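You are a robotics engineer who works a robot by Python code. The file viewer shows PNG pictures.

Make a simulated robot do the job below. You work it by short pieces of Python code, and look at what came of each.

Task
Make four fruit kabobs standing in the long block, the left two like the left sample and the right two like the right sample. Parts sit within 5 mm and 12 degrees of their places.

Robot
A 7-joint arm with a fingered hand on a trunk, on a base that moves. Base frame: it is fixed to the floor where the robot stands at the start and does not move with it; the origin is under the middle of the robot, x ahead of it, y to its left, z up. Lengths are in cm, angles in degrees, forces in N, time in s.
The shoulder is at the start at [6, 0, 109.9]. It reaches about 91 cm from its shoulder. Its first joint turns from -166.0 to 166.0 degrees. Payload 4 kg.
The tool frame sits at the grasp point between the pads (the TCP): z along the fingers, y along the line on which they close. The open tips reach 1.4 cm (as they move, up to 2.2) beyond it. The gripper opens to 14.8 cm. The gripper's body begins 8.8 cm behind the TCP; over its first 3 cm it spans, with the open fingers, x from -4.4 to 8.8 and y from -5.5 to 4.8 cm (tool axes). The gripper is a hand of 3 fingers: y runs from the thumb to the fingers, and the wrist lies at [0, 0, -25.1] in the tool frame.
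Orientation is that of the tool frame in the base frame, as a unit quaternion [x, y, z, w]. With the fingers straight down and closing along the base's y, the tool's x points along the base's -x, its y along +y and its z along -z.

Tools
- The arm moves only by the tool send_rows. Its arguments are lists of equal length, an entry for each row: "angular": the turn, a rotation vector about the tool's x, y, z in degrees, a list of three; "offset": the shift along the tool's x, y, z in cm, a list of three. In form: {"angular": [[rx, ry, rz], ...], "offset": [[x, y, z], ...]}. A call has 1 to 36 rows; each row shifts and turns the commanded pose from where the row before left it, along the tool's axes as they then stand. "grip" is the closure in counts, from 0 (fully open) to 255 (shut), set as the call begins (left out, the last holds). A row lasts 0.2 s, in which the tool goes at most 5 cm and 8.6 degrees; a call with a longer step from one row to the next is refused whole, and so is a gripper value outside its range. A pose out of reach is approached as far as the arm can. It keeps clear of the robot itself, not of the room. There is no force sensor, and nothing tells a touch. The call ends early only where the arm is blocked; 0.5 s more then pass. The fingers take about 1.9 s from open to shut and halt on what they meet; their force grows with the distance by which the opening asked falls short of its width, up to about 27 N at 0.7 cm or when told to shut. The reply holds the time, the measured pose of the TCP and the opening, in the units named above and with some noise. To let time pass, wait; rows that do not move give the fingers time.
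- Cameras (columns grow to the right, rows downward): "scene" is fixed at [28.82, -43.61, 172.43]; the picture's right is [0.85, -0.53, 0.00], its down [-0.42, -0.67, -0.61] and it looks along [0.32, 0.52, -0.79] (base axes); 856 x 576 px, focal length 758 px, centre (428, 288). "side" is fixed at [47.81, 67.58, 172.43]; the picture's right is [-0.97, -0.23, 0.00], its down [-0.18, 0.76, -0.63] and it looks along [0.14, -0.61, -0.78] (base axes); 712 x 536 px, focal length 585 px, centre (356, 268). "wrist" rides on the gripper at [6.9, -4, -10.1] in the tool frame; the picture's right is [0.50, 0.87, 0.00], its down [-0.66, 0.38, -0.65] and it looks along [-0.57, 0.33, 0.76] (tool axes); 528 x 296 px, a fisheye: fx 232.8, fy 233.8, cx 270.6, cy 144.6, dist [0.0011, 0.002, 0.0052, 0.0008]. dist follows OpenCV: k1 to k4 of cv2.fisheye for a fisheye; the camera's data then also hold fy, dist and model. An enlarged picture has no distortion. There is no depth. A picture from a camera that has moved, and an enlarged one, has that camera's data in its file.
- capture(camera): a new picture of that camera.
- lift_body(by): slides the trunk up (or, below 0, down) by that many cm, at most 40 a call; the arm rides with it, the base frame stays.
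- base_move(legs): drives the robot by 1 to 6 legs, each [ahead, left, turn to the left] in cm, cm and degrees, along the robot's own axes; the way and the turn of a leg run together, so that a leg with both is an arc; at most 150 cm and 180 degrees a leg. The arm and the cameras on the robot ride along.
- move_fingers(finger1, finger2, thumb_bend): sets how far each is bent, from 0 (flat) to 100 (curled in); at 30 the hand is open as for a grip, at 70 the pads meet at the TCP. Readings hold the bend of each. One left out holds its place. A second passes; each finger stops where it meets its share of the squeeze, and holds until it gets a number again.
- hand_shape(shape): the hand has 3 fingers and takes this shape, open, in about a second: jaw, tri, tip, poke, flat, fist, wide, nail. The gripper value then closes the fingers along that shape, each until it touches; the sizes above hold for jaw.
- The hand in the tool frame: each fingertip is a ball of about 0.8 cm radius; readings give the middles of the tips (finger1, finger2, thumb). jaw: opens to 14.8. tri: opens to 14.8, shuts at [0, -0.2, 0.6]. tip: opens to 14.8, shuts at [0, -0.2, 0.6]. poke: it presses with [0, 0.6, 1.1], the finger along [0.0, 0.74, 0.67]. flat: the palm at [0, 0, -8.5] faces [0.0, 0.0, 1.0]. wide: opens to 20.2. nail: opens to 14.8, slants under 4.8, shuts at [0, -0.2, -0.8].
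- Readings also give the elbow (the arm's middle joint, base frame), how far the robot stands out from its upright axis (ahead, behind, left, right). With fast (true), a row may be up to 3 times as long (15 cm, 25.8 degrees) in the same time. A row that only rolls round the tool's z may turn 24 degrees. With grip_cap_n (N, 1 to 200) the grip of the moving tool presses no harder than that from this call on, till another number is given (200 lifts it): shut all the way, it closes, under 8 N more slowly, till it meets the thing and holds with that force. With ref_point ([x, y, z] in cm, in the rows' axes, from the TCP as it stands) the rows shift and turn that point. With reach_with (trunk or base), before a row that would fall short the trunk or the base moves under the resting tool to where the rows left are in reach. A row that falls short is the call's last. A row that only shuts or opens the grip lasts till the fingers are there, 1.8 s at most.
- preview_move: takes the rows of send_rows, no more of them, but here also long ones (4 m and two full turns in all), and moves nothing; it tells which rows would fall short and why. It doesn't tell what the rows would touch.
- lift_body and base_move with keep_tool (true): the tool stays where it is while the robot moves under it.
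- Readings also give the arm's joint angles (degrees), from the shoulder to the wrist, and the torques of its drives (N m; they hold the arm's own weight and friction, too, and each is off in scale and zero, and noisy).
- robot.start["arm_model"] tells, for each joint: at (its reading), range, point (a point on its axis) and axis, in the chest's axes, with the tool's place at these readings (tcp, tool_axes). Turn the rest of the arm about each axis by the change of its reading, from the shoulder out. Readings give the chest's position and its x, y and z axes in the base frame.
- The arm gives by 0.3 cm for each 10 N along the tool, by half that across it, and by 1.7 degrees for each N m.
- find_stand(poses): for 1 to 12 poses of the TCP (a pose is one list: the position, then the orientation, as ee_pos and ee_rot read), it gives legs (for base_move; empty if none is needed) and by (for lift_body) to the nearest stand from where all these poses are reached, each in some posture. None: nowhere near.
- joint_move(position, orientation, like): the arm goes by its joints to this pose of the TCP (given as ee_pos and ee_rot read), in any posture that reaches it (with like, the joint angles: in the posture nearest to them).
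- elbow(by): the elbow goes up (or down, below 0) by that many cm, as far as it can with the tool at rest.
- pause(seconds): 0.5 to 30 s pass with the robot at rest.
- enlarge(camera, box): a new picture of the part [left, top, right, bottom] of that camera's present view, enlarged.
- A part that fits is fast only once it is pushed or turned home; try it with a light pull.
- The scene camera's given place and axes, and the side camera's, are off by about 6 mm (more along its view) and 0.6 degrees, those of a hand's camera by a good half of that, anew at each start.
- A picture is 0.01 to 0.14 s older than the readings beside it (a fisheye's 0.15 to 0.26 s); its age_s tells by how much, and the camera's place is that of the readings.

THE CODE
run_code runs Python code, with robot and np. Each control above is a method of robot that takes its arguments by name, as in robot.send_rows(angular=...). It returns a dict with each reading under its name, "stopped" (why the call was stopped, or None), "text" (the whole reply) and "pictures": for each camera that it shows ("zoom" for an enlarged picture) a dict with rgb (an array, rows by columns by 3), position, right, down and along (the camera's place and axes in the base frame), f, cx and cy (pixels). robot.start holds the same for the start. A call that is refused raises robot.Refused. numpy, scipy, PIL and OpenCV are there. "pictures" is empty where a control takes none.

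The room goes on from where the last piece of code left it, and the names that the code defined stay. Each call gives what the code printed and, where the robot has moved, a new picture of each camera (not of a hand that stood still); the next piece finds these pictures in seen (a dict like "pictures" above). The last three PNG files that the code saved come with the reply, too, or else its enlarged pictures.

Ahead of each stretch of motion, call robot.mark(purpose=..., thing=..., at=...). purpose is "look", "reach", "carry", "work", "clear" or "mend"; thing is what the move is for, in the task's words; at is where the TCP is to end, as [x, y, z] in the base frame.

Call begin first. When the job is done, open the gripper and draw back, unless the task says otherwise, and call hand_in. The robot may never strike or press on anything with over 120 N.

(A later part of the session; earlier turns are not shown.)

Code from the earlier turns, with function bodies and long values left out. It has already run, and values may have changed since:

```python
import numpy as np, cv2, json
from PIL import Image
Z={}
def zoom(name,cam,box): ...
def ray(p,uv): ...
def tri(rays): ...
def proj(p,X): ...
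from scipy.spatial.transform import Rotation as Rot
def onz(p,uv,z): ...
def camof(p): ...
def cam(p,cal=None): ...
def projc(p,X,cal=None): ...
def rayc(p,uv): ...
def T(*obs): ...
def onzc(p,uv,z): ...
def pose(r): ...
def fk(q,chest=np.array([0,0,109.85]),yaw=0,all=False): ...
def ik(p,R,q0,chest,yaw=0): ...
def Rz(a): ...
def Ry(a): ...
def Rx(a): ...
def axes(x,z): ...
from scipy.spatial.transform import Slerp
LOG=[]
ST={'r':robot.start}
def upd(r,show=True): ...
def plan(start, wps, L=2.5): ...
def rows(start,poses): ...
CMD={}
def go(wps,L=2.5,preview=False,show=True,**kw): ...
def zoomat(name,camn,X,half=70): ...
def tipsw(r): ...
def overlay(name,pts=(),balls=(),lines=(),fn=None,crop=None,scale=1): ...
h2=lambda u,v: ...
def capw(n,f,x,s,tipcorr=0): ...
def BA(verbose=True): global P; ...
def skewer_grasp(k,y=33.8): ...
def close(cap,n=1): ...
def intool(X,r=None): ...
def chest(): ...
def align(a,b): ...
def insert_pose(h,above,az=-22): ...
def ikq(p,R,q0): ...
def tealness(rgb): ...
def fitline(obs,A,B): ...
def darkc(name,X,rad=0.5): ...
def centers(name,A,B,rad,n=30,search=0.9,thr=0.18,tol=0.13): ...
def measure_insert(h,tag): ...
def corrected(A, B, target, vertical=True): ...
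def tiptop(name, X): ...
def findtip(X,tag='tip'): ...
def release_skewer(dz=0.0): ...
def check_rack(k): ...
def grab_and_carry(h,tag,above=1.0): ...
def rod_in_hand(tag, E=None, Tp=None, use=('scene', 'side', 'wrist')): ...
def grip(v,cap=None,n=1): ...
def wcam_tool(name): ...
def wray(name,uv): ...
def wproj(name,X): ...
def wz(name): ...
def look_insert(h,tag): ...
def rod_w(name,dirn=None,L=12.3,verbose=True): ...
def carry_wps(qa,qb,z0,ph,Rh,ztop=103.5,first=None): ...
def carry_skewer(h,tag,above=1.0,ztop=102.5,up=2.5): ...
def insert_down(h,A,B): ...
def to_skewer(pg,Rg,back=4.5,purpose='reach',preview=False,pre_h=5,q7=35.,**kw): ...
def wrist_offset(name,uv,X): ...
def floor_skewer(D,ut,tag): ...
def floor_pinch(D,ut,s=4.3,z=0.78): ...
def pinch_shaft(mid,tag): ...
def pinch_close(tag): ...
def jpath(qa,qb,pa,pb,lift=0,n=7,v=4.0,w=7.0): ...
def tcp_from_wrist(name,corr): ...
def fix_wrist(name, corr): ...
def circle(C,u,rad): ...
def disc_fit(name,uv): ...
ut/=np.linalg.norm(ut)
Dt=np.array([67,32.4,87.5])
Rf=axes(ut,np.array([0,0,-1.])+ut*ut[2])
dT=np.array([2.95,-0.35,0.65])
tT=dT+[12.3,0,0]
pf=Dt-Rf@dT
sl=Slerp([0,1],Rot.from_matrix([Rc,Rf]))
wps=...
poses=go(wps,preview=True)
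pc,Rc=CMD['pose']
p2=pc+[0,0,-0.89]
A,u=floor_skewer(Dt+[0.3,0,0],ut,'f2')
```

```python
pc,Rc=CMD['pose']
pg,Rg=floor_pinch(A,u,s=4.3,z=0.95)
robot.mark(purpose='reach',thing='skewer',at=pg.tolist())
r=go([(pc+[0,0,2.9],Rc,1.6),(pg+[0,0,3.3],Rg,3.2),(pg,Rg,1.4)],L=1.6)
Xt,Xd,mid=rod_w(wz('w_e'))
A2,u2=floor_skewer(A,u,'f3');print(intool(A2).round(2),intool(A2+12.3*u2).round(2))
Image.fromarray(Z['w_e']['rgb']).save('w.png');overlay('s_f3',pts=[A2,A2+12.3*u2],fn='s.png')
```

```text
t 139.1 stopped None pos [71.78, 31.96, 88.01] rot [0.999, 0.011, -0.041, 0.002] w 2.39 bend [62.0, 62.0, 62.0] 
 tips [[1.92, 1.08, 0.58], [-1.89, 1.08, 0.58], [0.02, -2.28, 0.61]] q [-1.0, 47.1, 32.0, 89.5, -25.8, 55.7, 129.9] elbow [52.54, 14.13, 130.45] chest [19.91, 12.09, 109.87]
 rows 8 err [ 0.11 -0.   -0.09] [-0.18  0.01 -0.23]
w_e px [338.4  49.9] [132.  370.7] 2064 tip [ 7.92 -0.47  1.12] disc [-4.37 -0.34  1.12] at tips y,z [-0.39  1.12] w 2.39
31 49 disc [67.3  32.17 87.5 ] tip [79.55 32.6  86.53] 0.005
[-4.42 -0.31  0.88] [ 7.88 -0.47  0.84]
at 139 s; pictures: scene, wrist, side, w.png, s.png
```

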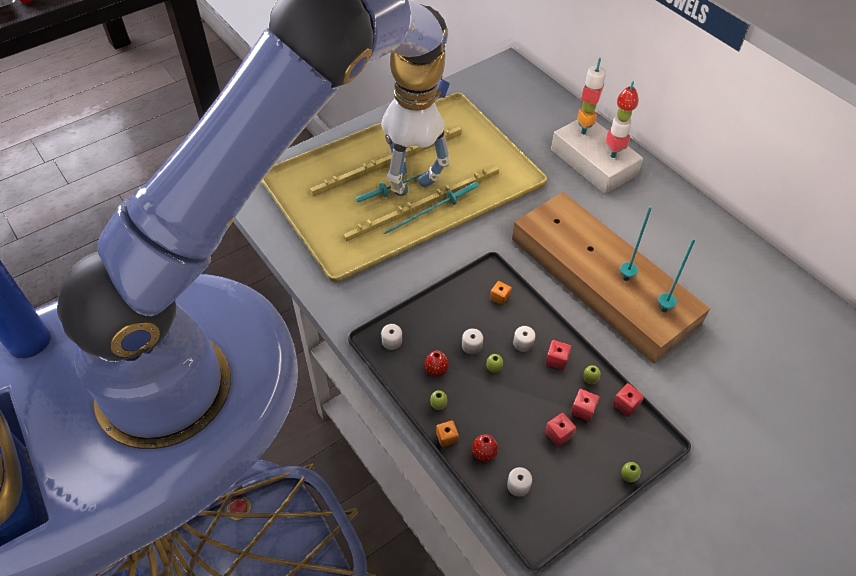

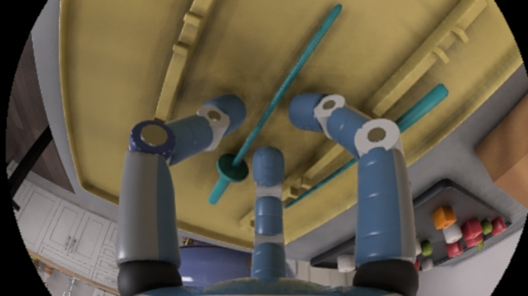

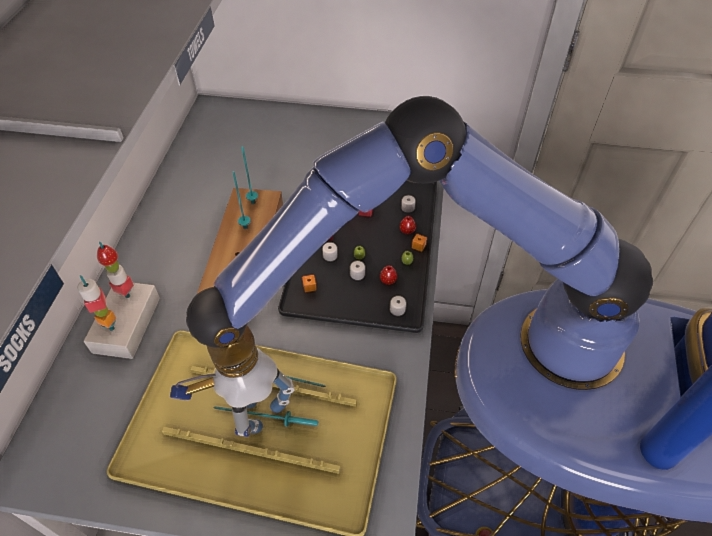

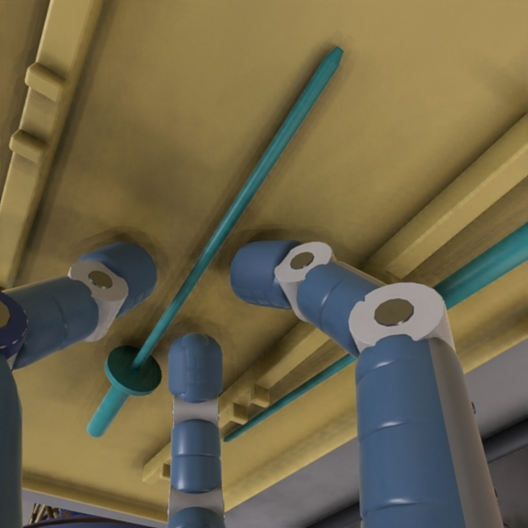

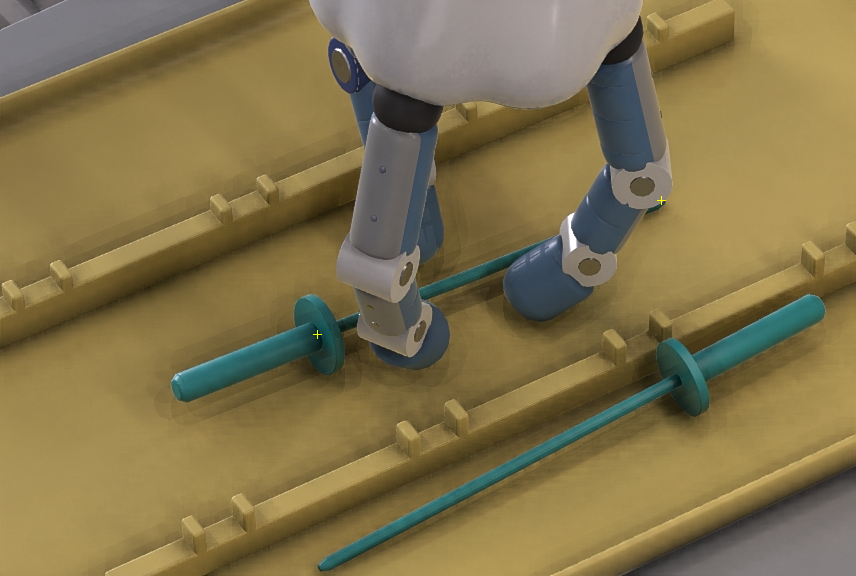

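```python
pc,Rc=CMD['pose'];pg=pc+Rc@np.array([0,mid[1]+0.33,mid[2]-0.73])
robot.mark(purpose='reach',thing='skewer',at=pg.tolist())
r=go([(pg,Rc,0.6)],L=1.2);_,_,m=rod_w(wz('w_e1'))
if 0.62<m[2]<0.82:
    r=upd(robot.move_fingers(finger1=66.5,finger2=66.5,thumb_bend=71));rod_w(wz('w_e2'))
    r=upd(robot.pause(seconds=0.7));rod_w(wz('w_e3'))
    Image.fromarray(Z['w_e3']['rgb']).save('w.png');zoomat('s_a','scene',pg,60);Image.fromarray(Z['s_a']['rgb']).save('s.png')
```

```text
t 139.8 stopped None pos [71.81, 31.84, 87.93] rot [0.999, 0.011, -0.04, 0.002] w 2.37 bend [63.0, 62.0, 62.0] 
 tips [[1.83, 1.16, 0.51], [-1.89, 1.08, 0.58], [0.02, -2.28, 0.61]] q [-1.1, 47.1, 31.8, 89.7, -26.0, 55.3, 130.1] elbow [52.54, 14.13, 130.45] chest [19.89, 12.08, 109.88]
 rows 2 err [ 0.17 -0.18  0.21] [-0.18 -0.1  -0.23]
w_e1 px [337.2  54.8] [128.9 378.1] 2153 tip [ 7.82 -0.53  0.78] disc [-4.48 -0.39  0.78] at tips y,z [-0.44  0.78] w 2.37
t 141.1 stopped None pos [71.8, 31.83, 87.92] rot [0.999, 0.011, -0.04, 0.002] w 1.59 bend [63.0, 65.0, 67.0] 
 tips [[1.83, 1.16, 0.51], [-1.43, 0.83, 0.65], [-0.08, -1.42, 0.62]] q [-1.1, 47.1, 31.8, 89.8, -26.0, 55.3, 130.1] elbow [52.54, 14.13, 130.45] chest [19.89, 12.08, 109.88]
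w_e2 px [346.1  60.4] [128.8 377.9] 2140 tip [ 7.84 -0.29  0.76] disc [-4.46 -0.4   0.76] at tips y,z [-0.36  0.76] w 1.59
t 142.1 stopped None pos [71.66, 31.8, 88.0] rot [0.999, 0.011, -0.04, 0.002] w 1.15 bend [63.0, 66.0, 70.0] 
 tips [[1.87, 1.16, 0.52], [-1.22, 0.82, 0.68], [0.03, -0.65, 0.61]] q [-1.1, 47.1, 31.9, 89.7, -26.0, 55.3, 130.0] elbow [52.54, 14.13, 130.45] chest [19.89, 12.1, 109.88]
w_e3 px [379.4  87.9] [132.6 381.1] 1829 tip [7.82 0.74 0.66] disc [-4.44 -0.23  0.66] at tips y,z [0.12 0.66] w 1.15
at 142 s; pictures: scene, wrist, side, w.png, s.png
```

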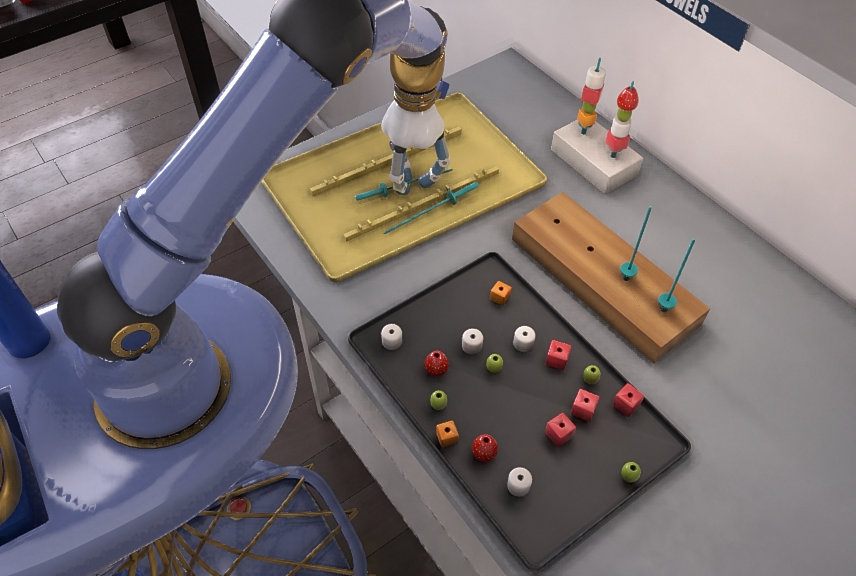

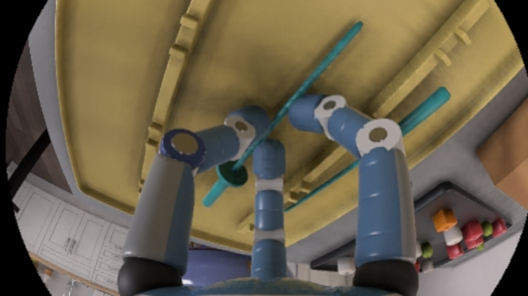

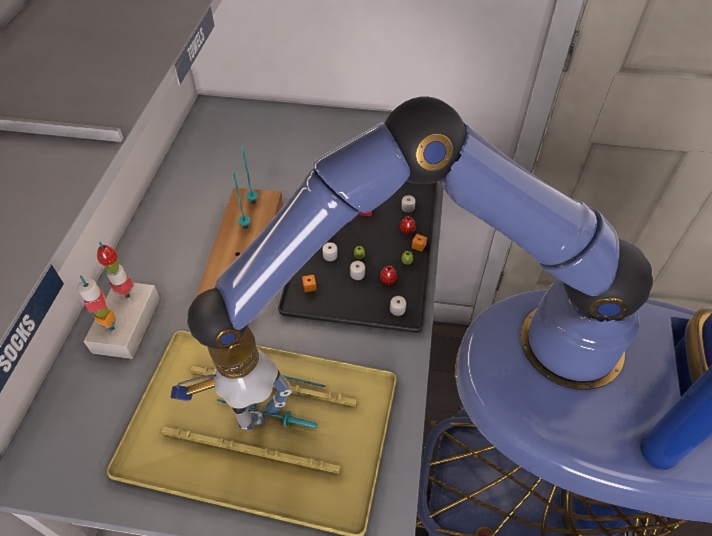

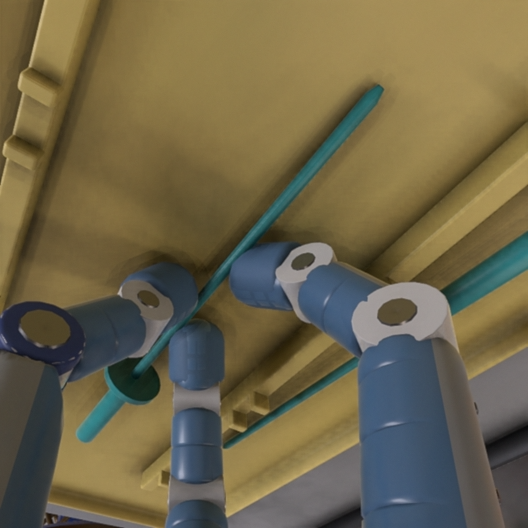

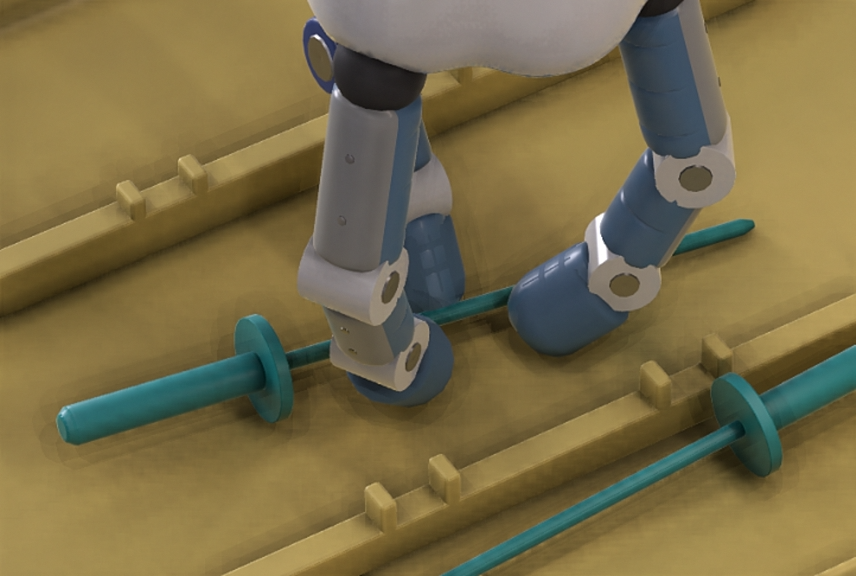

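```python
r=upd(robot.move_fingers(thumb_bend=74));rod_w(wz('w_e4'))
pc,Rc=CMD['pose'];robot.mark(purpose='carry',thing='skewer',at=(pc+[0,0,1.4]).tolist())
r=go([(pc+[0,0,1.4],Rc,0.6)],L=1.5);rod_w(wz('w_e5'))
Image.fromarray(Z['w_e5']['rgb']).save('w.png');zoomat('s_a','scene',pg+[0,0,1],60);Image.fromarray(Z['s_a']['rgb']).save('s.png')
```

```text
t 143.1 stopped None pos [71.67, 31.79, 87.98] rot [0.999, 0.011, -0.04, 0.002] w 1.02 bend [63.0, 65.0, 72.0] 
 tips [[1.87, 1.16, 0.52], [-1.32, 0.86, 0.59], [0.01, -0.55, 0.39]] q [-1.1, 47.1, 31.9, 89.8, -26.0, 55.3, 130.0] elbow [52.54, 14.13, 130.45] chest [19.89, 12.09, 109.87]
w_e4 px [382.2  90.8] [136.1 384.4] 1741 tip [7.8  0.81 0.57] disc [-4.47 -0.05  0.57] at tips y,z [0.26 0.57] w 1.02
t 144.1 stopped None pos [71.66, 31.93, 89.28] rot [0.999, 0.011, -0.04, 0.002] w 1.06 bend [62.0, 65.0, 73.0] 
 tips [[1.91, 1.31, 0.58], [-1.32, 0.86, 0.59], [-0.01, -0.31, 0.35]] q [-0.8, 45.8, 32.3, 89.7, -25.1, 56.6, 129.5] elbow [52.03, 14.51, 131.26] chest [19.91, 12.09, 109.87]
 rows 4 err [ 0.02 -0.09  0.16] [-0.18 -0.1  -0.23]
w_e5 px [389.5  98. ] [135.8 384.2] 1491 tip [7.78 1.07 0.58] disc [-4.46 -0.07  0.58] at tips y,z [0.35 0.58] w 1.06
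at 144 s; pictures: scene, wrist, side, w.png, s.png
```

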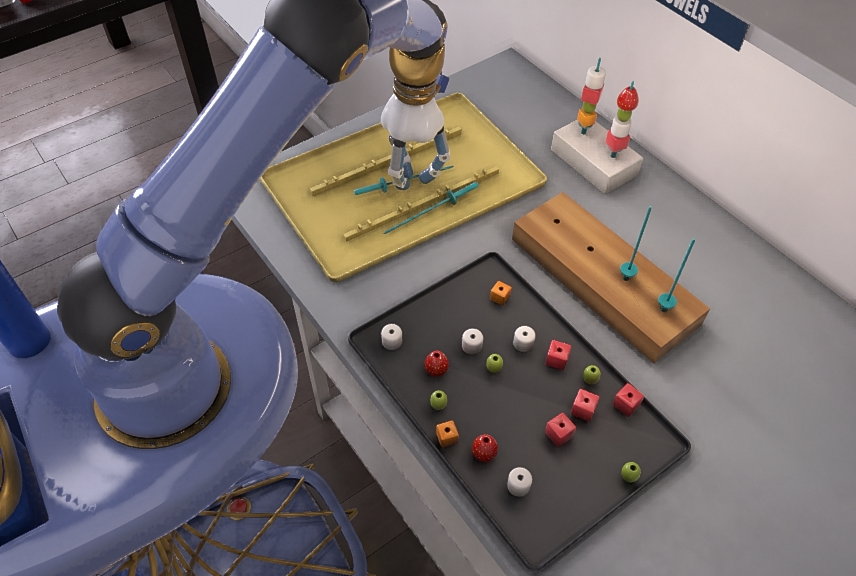

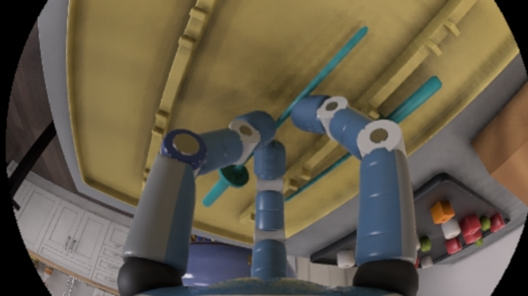

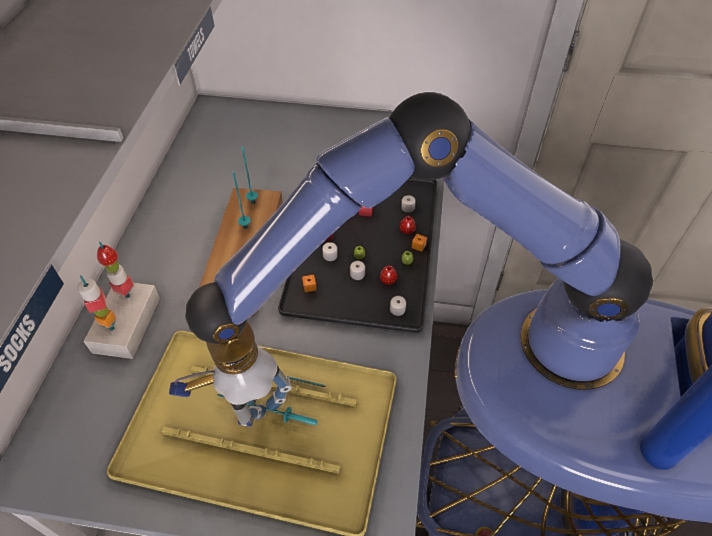

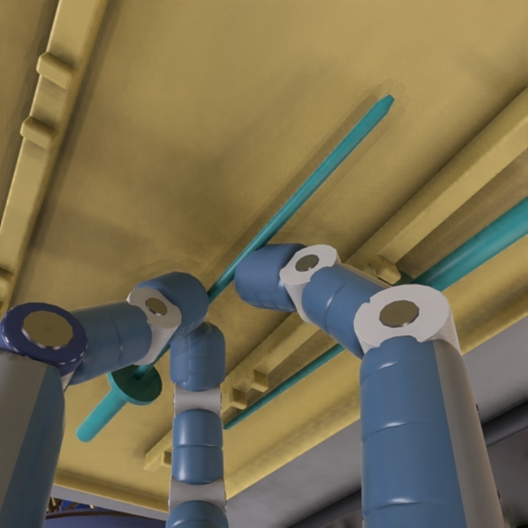

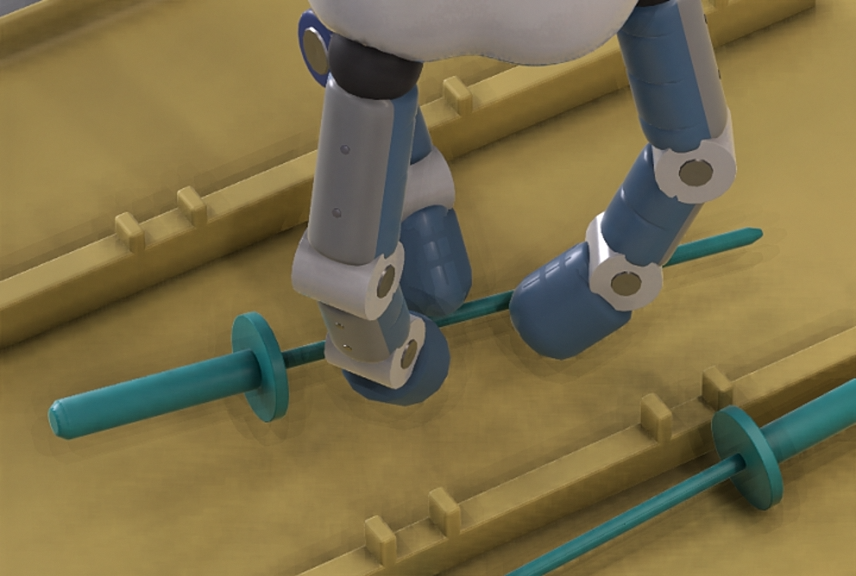

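```python
for l in LOG:
    t=np.array(l['fingertips']);w=l['gripper_width']
    if w<1.7:
        fy=np.interp(0,[t[1,0],t[0,0]],[t[1,1],t[0,1]])
        print(l['time'],w,l['bend'],t.round(2).tolist(),'gap',round(fy-t[2,1],2),np.round(l['ee_pos'],0))
```

```text
9.3 0.41 [70.0, 70.0, 68.0] [[0.68, 0.47, 0.48], [-0.63, 0.41, 0.59], [-0.02, -1.07, 0.65]] gap 1.51 [61. 34. 88.]
11.0 0.41 [71.0, 71.0, 68.0] [[0.59, 0.38, 0.51], [-0.47, 0.34, 0.45], [-0.02, -1.07, 0.65]] gap 1.43 [61. 34. 93.]
15.6 0.41 [71.0, 71.0, 68.0] [[0.59, 0.38, 0.51], [-0.58, 0.32, 0.54], [-0.02, -1.07, 0.65]] gap 1.42 [ 87.  -9. 101.]
16.8 0.41 [71.0, 71.0, 68.0] [[0.59, 0.38, 0.51], [-0.55, 0.37, 0.53], [-0.02, -1.07, 0.65]] gap 1.44 [ 86.  -9. 100.]
18.7 0.41 [71.0, 71.0, 68.0] [[0.59, 0.38, 0.51], [-0.55, 0.37, 0.53], [-0.02, -1.07, 0.65]] gap 1.44 [87. -9. 96.]
19.5 0.39 [71.0, 71.0, 68.0] [[0.59, 0.38, 0.51], [-0.55, 0.37, 0.53], [-0.02, -1.07, 0.65]] gap 1.44 [86. -9. 96.]
20.5 0.39 [71.0, 71.0, 68.0] [[0.59, 0.38, 0.51], [-0.55, 0.37, 0.53], [-0.02, -1.07, 0.65]] gap 1.44 [87. -9. 97.]
20.9 0.39 [71.0, 71.0, 68.0] [[0.59, 0.38, 0.51], [-0.55, 0.37, 0.53], [-0.02, -1.07, 0.65]] gap 1.44 [87. -9. 96.]
29.2 0.44 [70.0, 69.0, 68.0] [[0.68, 0.46, 0.68], [-0.93, 0.6, 0.55], [-0.05, -1.3, 0.76]] gap 1.82 [68. 34. 88.]
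34.6 0.0 [70.0, 71.0, 70.0] [[0.44, 0.37, 0.75], [-0.51, -0.03, 0.63], [-0.04, -0.51, 0.54]] gap 0.69 [ 86.  -3. 100.]
41.8 0.77 [70.0, 70.0, 68.0] [[0.74, 0.47, 0.48], [-0.78, 0.62, 0.3], [-0.03, -0.95, 0.51]] gap 1.49 [75. 34. 89.]
43.5 0.85 [70.0, 69.0, 68.0] [[0.74, 0.47, 0.48], [-0.95, 0.52, 0.48], [0.01, -1.15, 0.44]] gap 1.64 [75. 34. 92.]
44.5 0.64 [69.0, 68.0, 68.0] [[0.76, 0.51, 0.62], [-1.02, 0.58, 0.53], [0.01, -1.11, 0.69]] gap 1.65 [75. 34. 92.]
45.5 0.73 [70.0, 70.0, 68.0] [[0.78, 0.46, 0.49], [-0.86, 0.51, 0.32], [0.01, -0.94, 0.6]] gap 1.42 [75. 34. 92.]
47.2 0.63 [68.0, 68.0, 68.0] [[1.06, 0.62, 0.6], [-0.95, 0.58, 0.6], [0.0, -1.2, 0.61]] gap 1.8 [75. 34. 89.]
49.5 0.16 [69.0, 70.0, 69.0] [[0.85, 0.49, 0.54], [-0.57, 0.56, 0.69], [-0.06, -1.16, 0.64]] gap 1.69 [75. 34. 89.]
50.2 0.02 [70.0, 70.0, 70.0] [[0.48, 0.5, 0.65], [-0.64, 0.53, 0.55], [-0.04, -0.89, 0.73]] gap 1.4 [75. 34. 89.]
51.7 0.03 [70.0, 70.0, 70.0] [[0.48, 0.5, 0.65], [-0.64, 0.53, 0.55], [-0.05, -0.92, 0.65]] gap 1.43 [75. 34. 89.]
53.2 0.03 [70.0, 70.0, 70.0] [[0.48, 0.5, 0.65], [-0.59, 0.59, 0.53], [0.0, -0.89, 0.64]] gap 1.43 [75. 34. 91.]
58.7 0.05 [71.0, 71.0, 70.0] [[0.5, 0.16, 0.47], [-0.49, 0.3, 0.51], [0.05, -0.74, 0.46]] gap 0.97 [ 86.  -3. 100.]
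64.9 0.38 [69.0, 69.0, 68.0] [[0.93, 0.61, 0.56], [-0.67, 0.51, 0.69], [-0.02, -1.31, 0.69]] gap 1.86 [82. 34. 89.]
65.9 0.39 [70.0, 70.0, 68.0] [[0.69, 0.4, 0.51], [-0.65, 0.4, 0.64], [0.12, -1.16, 0.52]] gap 1.56 [82. 34. 89.]
67.0 0.39 [70.0, 70.0, 68.0] [[0.69, 0.4, 0.51], [-0.65, 0.4, 0.64], [0.12, -1.16, 0.52]] gap 1.56 [82. 34. 90.]
68.5 0.47 [70.0, 70.0, 68.0] [[0.55, 0.49, 0.43], [-0.55, 0.49, 0.45], [-0.05, -1.17, 0.58]] gap 1.66 [82. 34. 90.]
70.0 0.41 [70.0, 70.0, 68.0] [[0.55, 0.49, 0.43], [-0.56, 0.52, 0.56], [-0.05, -1.17, 0.58]] gap 1.67 [82. 34. 90.]
75.4 0.41 [70.0, 70.0, 68.0] [[0.55, 0.49, 0.43], [-0.56, 0.52, 0.56], [-0.05, -1.17, 0.58]] gap 1.67 [ 86.  -3. 100.]
76.2 0.41 [70.0, 70.0, 68.0] [[0.55, 0.49, 0.43], [-0.56, 0.52, 0.56], [-0.05, -1.17, 0.58]] gap 1.67 [ 86.  -2. 100.]
78.1 0.41 [70.0, 70.0, 68.0] [[0.55, 0.49, 0.43], [-0.56, 0.52, 0.56], [-0.05, -1.17, 0.58]] gap 1.67 [86. -3. 96.]
86.4 1.23 [68.0, 66.0, 66.0] [[0.92, 0.62, 0.67], [-1.27, 0.82, 0.59], [-0.04, -1.76, 0.69]] gap 2.46 [70. 22. 88.]
87.0 1.25 [70.0, 70.0, 66.0] [[0.67, 0.61, 0.5], [-0.88, 0.69, 0.42], [-0.04, -1.54, 0.59]] gap 2.18 [70. 22. 88.]
88.2 1.25 [70.0, 70.0, 66.0] [[0.67, 0.61, 0.5], [-0.78, 0.63, 0.44], [-0.04, -1.54, 0.59]] gap 2.16 [70. 22. 90.]
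90.7 1.26 [70.0, 70.0, 66.0] [[0.67, 0.61, 0.5], [-0.78, 0.63, 0.44], [-0.04, -1.54, 0.59]] gap 2.16 [64. 32. 88.]
96.3 0.0 [69.0, 69.0, 69.0] [[0.58, 0.51, 0.69], [-0.65, 0.48, 0.79], [0.07, -1.11, 0.69]] gap 1.61 [71. 32. 88.]
97.3 0.18 [70.0, 70.0, 69.0] [[0.74, 0.54, 0.6], [-0.6, 0.55, 0.55], [-0.03, -0.9, 0.56]] gap 1.45 [71. 32. 88.]
98.1 0.17 [70.0, 70.0, 69.0] [[0.74, 0.54, 0.6], [-0.6, 0.55, 0.55], [-0.03, -0.9, 0.56]] gap 1.45 [71. 32. 89.]
99.6 0.17 [70.0, 70.0, 69.0] [[0.74, 0.54, 0.6], [-0.6, 0.55, 0.55], [-0.03, -0.9, 0.56]] gap 1.45 [71. 32. 89.]
101.1 0.17 [70.0, 70.0, 69.0] [[0.74, 0.54, 0.6], [-0.6, 0.55, 0.55], [-0.03, -0.9, 0.56]] gap 1.45 [71. 32. 89.]
106.1 0.19 [70.0, 71.0, 69.0] [[0.75, 0.29, 0.54], [-0.58, 0.4, 0.47], [0.02, -0.78, 0.44]] gap 1.13 [ 85.   4. 100.]
107.4 0.19 [70.0, 71.0, 69.0] [[0.75, 0.29, 0.54], [-0.58, 0.4, 0.47], [0.02, -0.78, 0.44]] gap 1.13 [ 88.  12. 100.]
115.1 0.77 [69.0, 69.0, 66.0] [[0.64, 0.46, 0.7], [-0.9, 0.5, 0.55], [0.07, -1.6, 0.62]] gap 2.08 [87.  6. 93.]
115.8 0.61 [71.0, 71.0, 67.0] [[0.61, 0.21, 0.47], [-0.64, 0.21, 0.5], [0.07, -1.11, 0.55]] gap 1.32 [87.  6. 93.]
116.6 1.08 [67.0, 67.0, 67.0] [[1.19, 0.73, 0.64], [-1.13, 0.72, 0.57], [0.02, -1.33, 0.67]] gap 2.05 [87.  6. 93.]
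117.2 1.62 [66.0, 66.0, 65.0] [[1.47, 0.71, 0.55], [-1.44, 0.81, 0.62], [-0.06, -1.6, 0.59]] gap 2.36 [87.  6. 93.]
121.3 1.03 [67.0, 69.0, 66.0] [[1.08, 0.7, 0.64], [-0.79, 0.47, 0.63], [-0.06, -1.72, 0.64]] gap 2.29 [87.  6. 93.]
122.0 0.88 [70.0, 71.0, 67.0] [[0.76, 0.51, 0.51], [-0.52, 0.5, 0.56], [0.04, -1.34, 0.6]] gap 1.84 [87.  6. 93.]
123.3 0.01 [70.0, 70.0, 70.0] [[0.66, 0.38, 0.58], [-0.54, 0.3, 0.69], [-0.02, -0.78, 0.59]] gap 1.12 [86.  6. 94.]
124.3 0.01 [70.0, 70.0, 70.0] [[0.66, 0.38, 0.58], [-0.54, 0.3, 0.69], [-0.02, -0.78, 0.59]] gap 1.12 [86.  6. 94.]
125.4 0.01 [70.0, 70.0, 70.0] [[0.66, 0.38, 0.58], [-0.54, 0.3, 0.69], [-0.02, -0.78, 0.59]] gap 1.12 [86.  6. 93.]
126.3 0.98 [68.0, 67.0, 67.0] [[1.14, 0.56, 0.61], [-1.11, 0.65, 0.51], [0.01, -1.34, 0.64]] gap 1.95 [86.  6. 93.]
127.1 1.5 [66.0, 66.0, 66.0] [[1.27, 0.86, 0.62], [-1.28, 0.84, 0.7], [0.11, -1.63, 0.62]] gap 2.48 [86.  6. 93.]
130.2 1.13 [66.0, 65.0, 68.0] [[1.28, 0.89, 0.59], [-1.46, 0.85, 0.64], [-0.04, -1.36, 0.75]] gap 2.23 [87.  7. 93.]
131.4 1.07 [66.0, 66.0, 69.0] [[1.37, 0.69, 0.58], [-1.26, 0.73, 0.62], [0.03, -1.38, 0.79]] gap 2.09 [86.  6. 95.]
134.8 1.07 [66.0, 66.0, 69.0] [[1.37, 0.69, 0.58], [-1.4, 0.68, 0.6], [0.03, -1.38, 0.79]] gap 2.07 [64. 32. 89.]
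135.8 1.06 [66.0, 66.0, 69.0] [[1.37, 0.69, 0.58], [-1.4, 0.68, 0.6], [0.03, -1.38, 0.79]] gap 2.07 [64. 32. 88.]
141.1 1.59 [63.0, 65.0, 67.0] [[1.83, 1.16, 0.51], [-1.43, 0.83, 0.65], [-0.08, -1.42, 0.62]] gap 2.39 [72. 32. 88.]
142.1 1.15 [63.0, 66.0, 70.0] [[1.87, 1.16, 0.52], [-1.22, 0.82, 0.68], [0.03, -0.65, 0.61]] gap 1.6 [72. 32. 88.]
143.1 1.02 [63.0, 65.0, 72.0] [[1.87, 1.16, 0.52], [-1.32, 0.86, 0.59], [0.01, -0.55, 0.39]] gap 1.53 [72. 32. 88.]
144.1 1.06 [62.0, 65.0, 73.0] [[1.91, 1.31, 0.58], [-1.32, 0.86, 0.59], [-0.01, -0.31, 0.35]] gap 1.35 [72. 32. 89.]
at 144 s; pictures: none, as the robot has not moved
```

```python
p,R=pose(ST['r'])
D0=p+R@np.array([-4.46,-0.07,0.58]);T0=p+R@np.array([7.78,1.07,0.58]);u0=(T0-D0)/np.linalg.norm(T0-D0)
A3,u3=floor_skewer(D0,u0,'f4');print(intool(A3).round(2),intool(A3+12.3*u3).round(2))
r=upd(robot.pause(seconds=1.5));rod_w(wz('w_e6'))
A3,u3=floor_skewer(D0,u0,'f5');print(intool(A3).round(2),intool(A3+12.3*u3).round(2))
zoom('w_z','wrist',[235,95,325,185]);Image.fromarray(Z['w_z']['rgb']).save('w.png')
zoomat('s_z','scene',p,30);Image.fromarray(Z['s_z']['rgb']).save('s.png')
zoomat('d_z','side',p,30);Image.fromarray(Z['d_z']['rgb']).save('d.png')
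```

```text
29 25 disc [67.15 32.05 88.68] tip [79.35 30.88 87.62] 0.003
[-4.45 -0.22  0.96] [7.77 1.21 1.04]
t 145.6 stopped None pos [71.66, 31.93, 89.26] rot [0.999, 0.01, -0.04, 0.002] w 0.72 bend [62.0, 67.0, 75.0] 
 tips [[1.87, 1.08, 0.52], [-1.37, 0.55, 0.58], [0.0, 0.16, 0.11]] q [-0.8, 45.8, 32.3, 89.7, -25.1, 56.6, 129.5] elbow [52.03, 14.51, 131.26] chest [19.91, 12.1, 109.87]
Traceback (most recent call last):
  File "code98", line 4, in <module>
    r=upd(robot.pause(seconds=1.5));rod_w(wz('w_e6'))
                                    ~~~~~^^^^^^^^^^^^
  File "code52", line 17, in rod_w
    h=brentq(f,6,16);Xt=WO+(h+dz)*d1;Xd=WO+h*d2;mid=Xd+(Xt-Xd)*(-Xd[0])/(Xt[0]-Xd[0])
ValueError: f(a) and f(b) must have different signs
at 146 s; pictures: scene, wrist, side, 397_zoom.png, 398_zoom.png, 400_zoom.png
```

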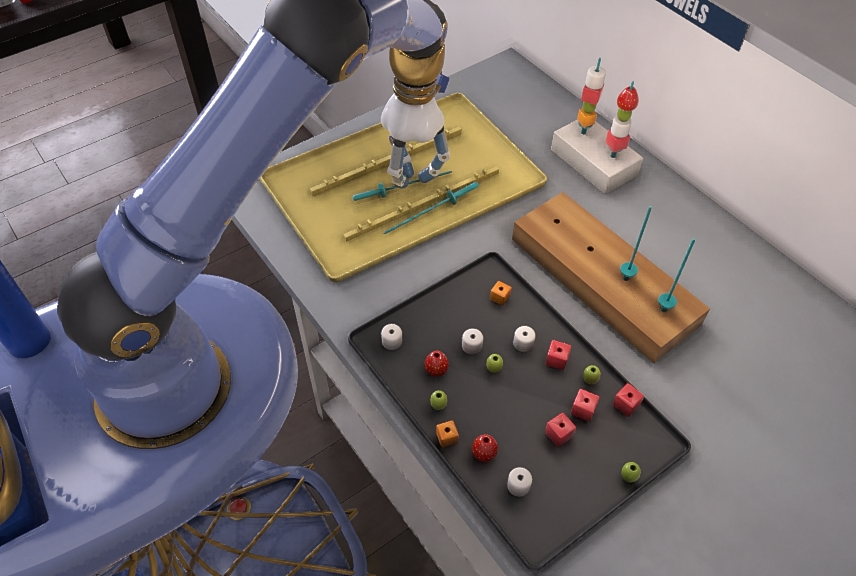

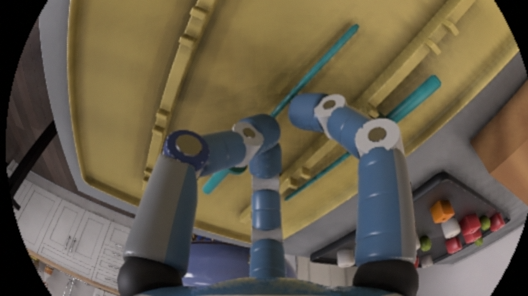

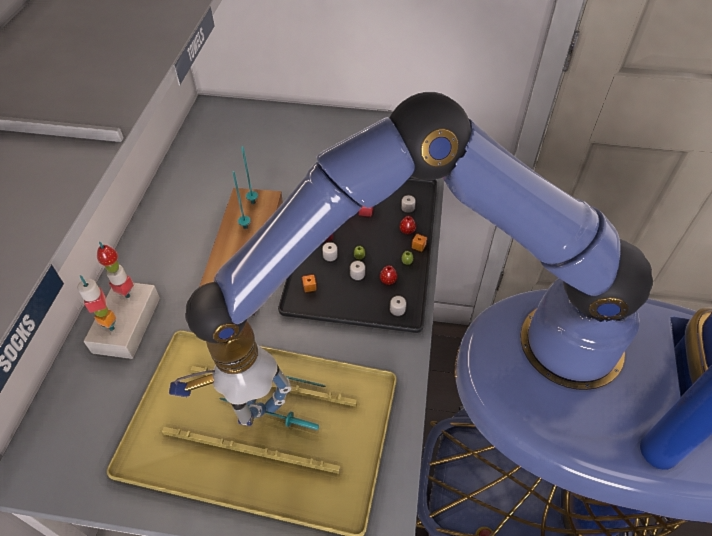

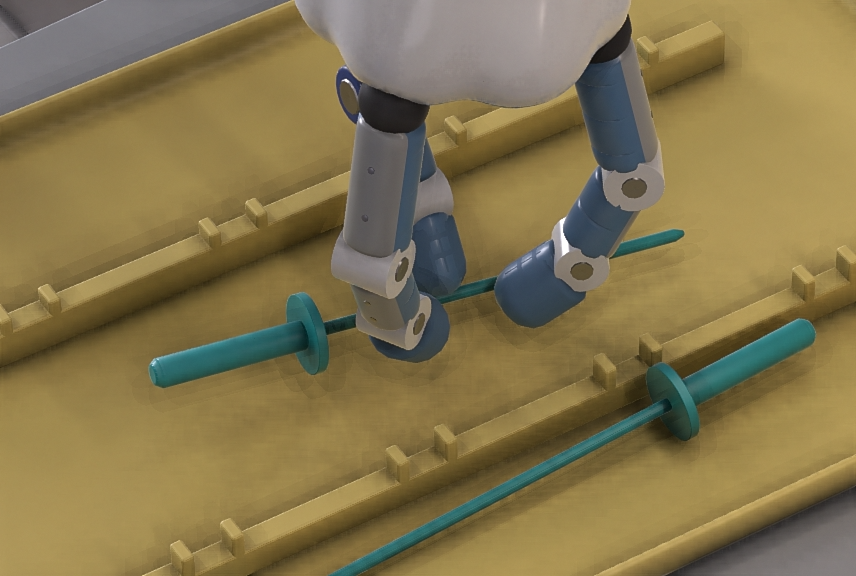

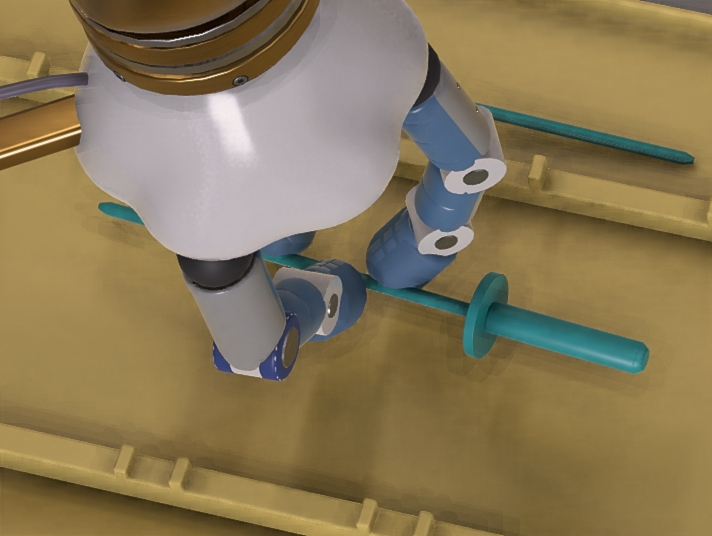

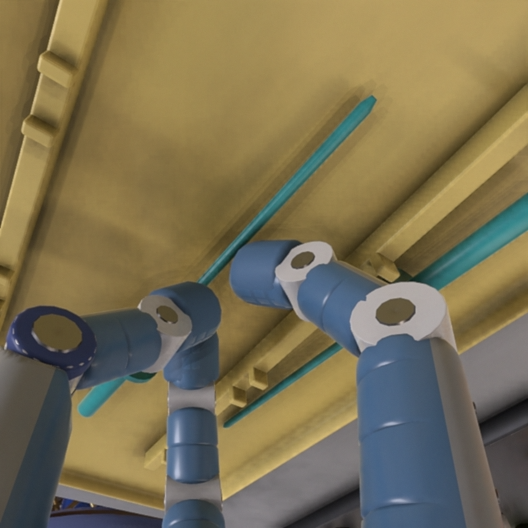

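```python
pc,Rc=CMD['pose'];robot.mark(purpose='mend',thing='skewer',at=pc.tolist())
r=upd(robot.move_fingers(finger1=67.5,finger2=67.5,thumb_bend=62))
r=upd(robot.pause(seconds=0.5))
A4,u4=floor_skewer(np.array([67.2,31.9,87.5]),(np.array([79.4,30.9,86.5])-[67.2,31.9,87.5])/12.3,'f6');print(intool(A4).round(2),intool(A4+12.3*u4).round(2))
rod_w(wz('w_e7'))
for n,f in (('s_f6','s.png'),('d_f6','d.png')): overlay(n,pts=[A4,A4+12.3*u4],fn=f)
Image.fromarray(Z['w_e7']['rgb']).save('w.png')
```

```text
t 147.2 stopped None pos [71.66, 31.94, 89.26] rot [0.999, 0.01, -0.04, 0.002] w 0.73 bend [65.0, 67.0, 67.0] 
 tips [[1.32, 0.8, 0.56], [-1.18, 0.65, 0.61], [0.02, -0.89, 0.22]] q [-0.8, 45.8, 32.3, 89.7, -25.1, 56.6, 129.5] elbow [52.03, 14.51, 131.26] chest [19.91, 12.1, 109.87]
t 147.7 stopped None pos [71.66, 31.93, 89.26] rot [0.999, 0.01, -0.04, 0.002] w 0.97 bend [67.0, 67.0, 65.0] 
 tips [[1.16, 0.69, 0.65], [-1.18, 0.65, 0.61], [0.0, -1.4, 0.43]] q [-0.8, 45.8, 32.3, 89.7, -25.1, 56.6, 129.5] elbow [52.03, 14.51, 131.26] chest [19.91, 12.1, 109.87]
39 31 disc [67.22 32.15 87.47] tip [79.4  30.91 86.49] 0.003
[-4.28 -0.32  2.14] [7.93 1.17 2.15]
w_e7 px [367.9  92.6] [139.1 363.5] 1001 tip [7.66 1.08 1.87] disc [-4.59 -0.02  1.87] at tips y,z [0.4  1.87] w 0.97
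at 148 s; pictures: scene, wrist, side, s.png, d.png, w.png
```

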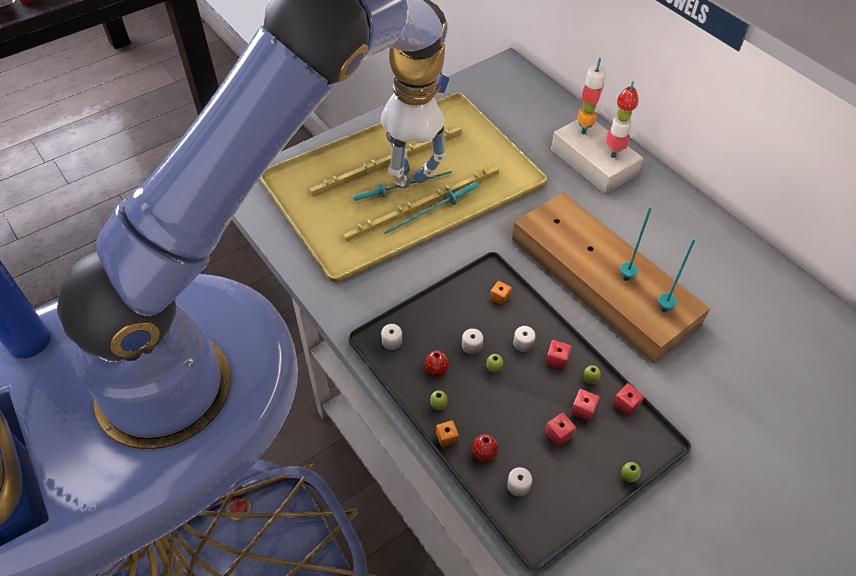

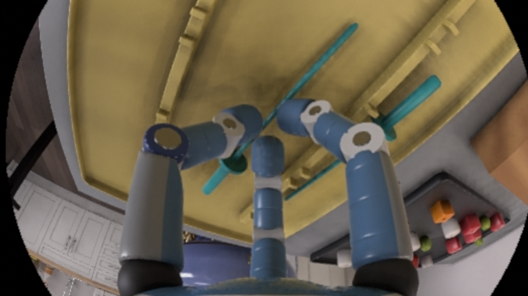

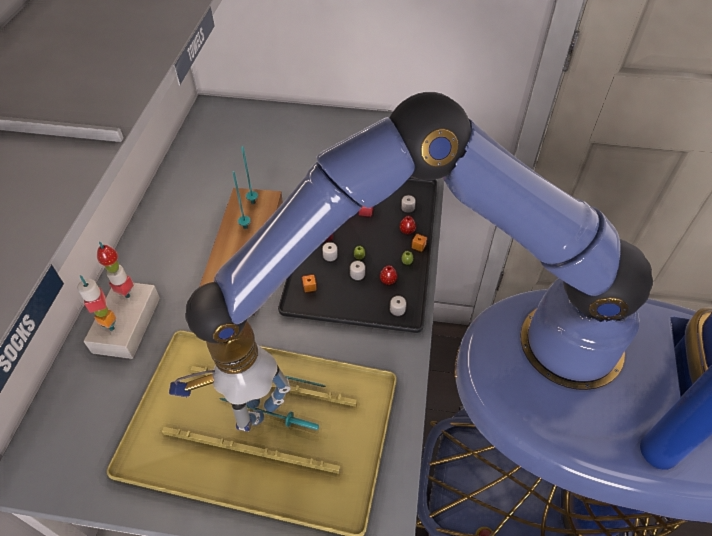

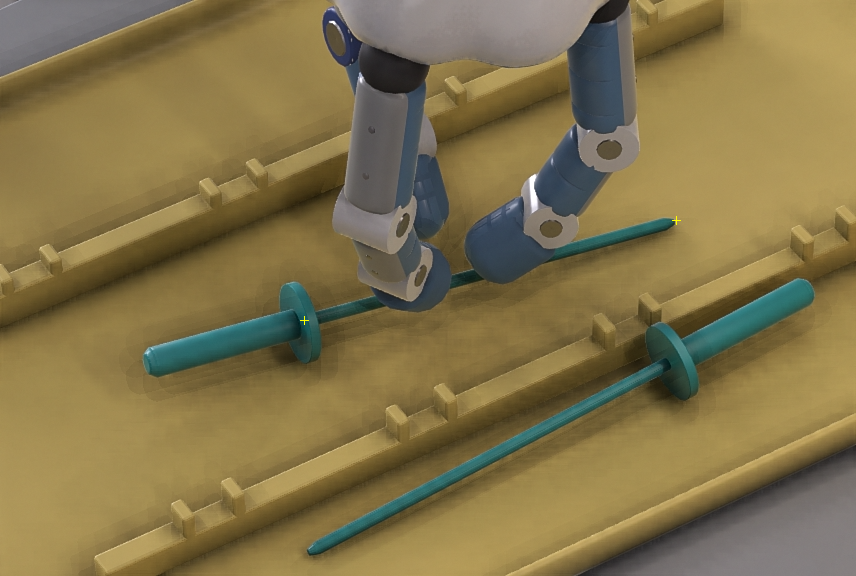

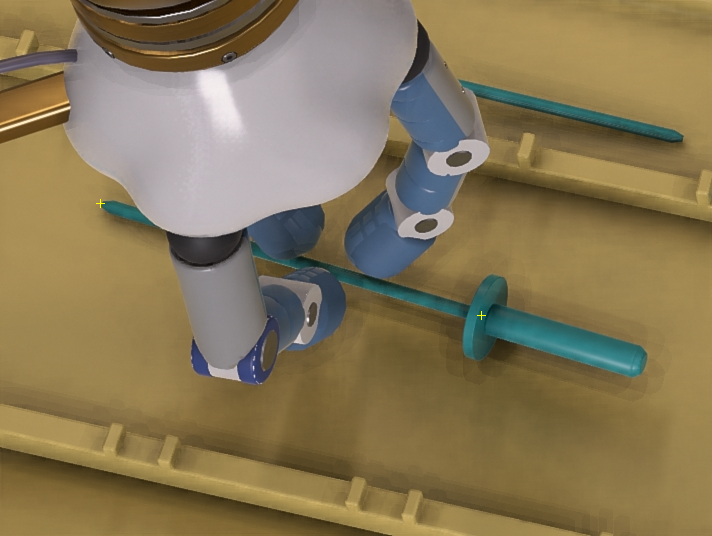

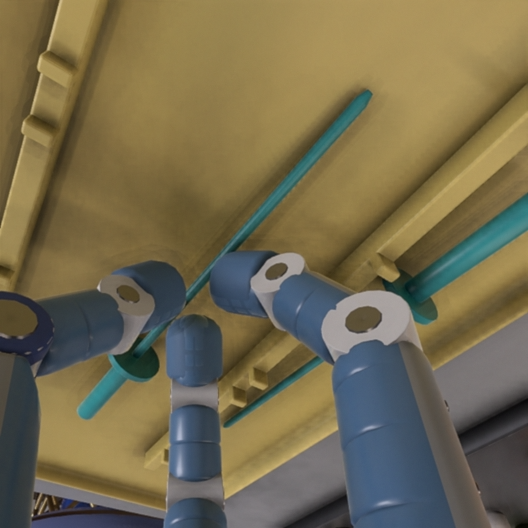

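```python
r=upd(robot.move_fingers(finger1=68,finger2=68,thumb_bend=63))
Rg=axes(u4,np.array([0,0,-1.])+u4*u4[2]);pg=A4+u4*4.3-Rg@np.array([0,-0.45,0.60])
robot.mark(purpose='reach',thing='skewer',at=pg.tolist())
r=go([(pg+[0,0,1.2],Rg,1.0,4),(pg,Rg,0.6)],L=1.3)
rod_w(wz('w_e8'))
A5,u5=floor_skewer(A4,u4,'f7');print(intool(A5).round(2),intool(A5+12.3*u5).round(2))
Image.fromarray(Z['w_e8']['rgb']).save('w.png')
zoomat('s_z','scene',pg,30);Image.fromarray(Z['s_z']['rgb']).save('s.png')
zoomat('d_z','side',pg,30);Image.fromarray(Z['d_z']['rgb']).save('d.png')
```

```text
t 148.6 stopped None pos [71.66, 31.93, 89.26] rot [0.999, 0.01, -0.04, 0.002] w 1.38 bend [68.0, 68.0, 63.0] 
 tips [[1.04, 0.63, 0.65], [-0.88, 0.56, 0.64], [-0.02, -2.13, 0.57]] q [-0.8, 45.8, 32.3, 89.7, -25.1, 56.6, 129.5] elbow [52.03, 14.51, 131.26] chest [19.91, 12.1, 109.87]
t 149.9 stopped None pos [71.54, 31.07, 88.08] rot [0.998, -0.051, -0.04, 0.0] w 1.33 bend [68.0, 68.0, 63.0] 
 tips [[1.04, 0.63, 0.65], [-0.88, 0.56, 0.64], [-0.02, -2.13, 0.57]] q [0.0, 46.2, 31.6, 91.4, -25.1, 54.1, 135.7] elbow [52.57, 14.01, 130.99] chest [19.9, 12.08, 109.86]
 rows 5 err [ 0.06 -0.19  0.36] [-0.24 -0.   -0.01]
w_e8 px [334.1  56.4] [124.5 375.4] 2120 tip [ 7.77 -0.54  0.88] disc [-4.53 -0.57  0.88] at tips y,z [-0.56  0.88] w 1.33
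27 47 disc [67.22 32.15 87.48] tip [79.42 30.9  86.5 ] 0.006
[-4.35 -0.64  0.95] [ 7.95 -0.63  0.95]
at 150 s; pictures: scene, wrist, side, w.png, s.png, d.png
```

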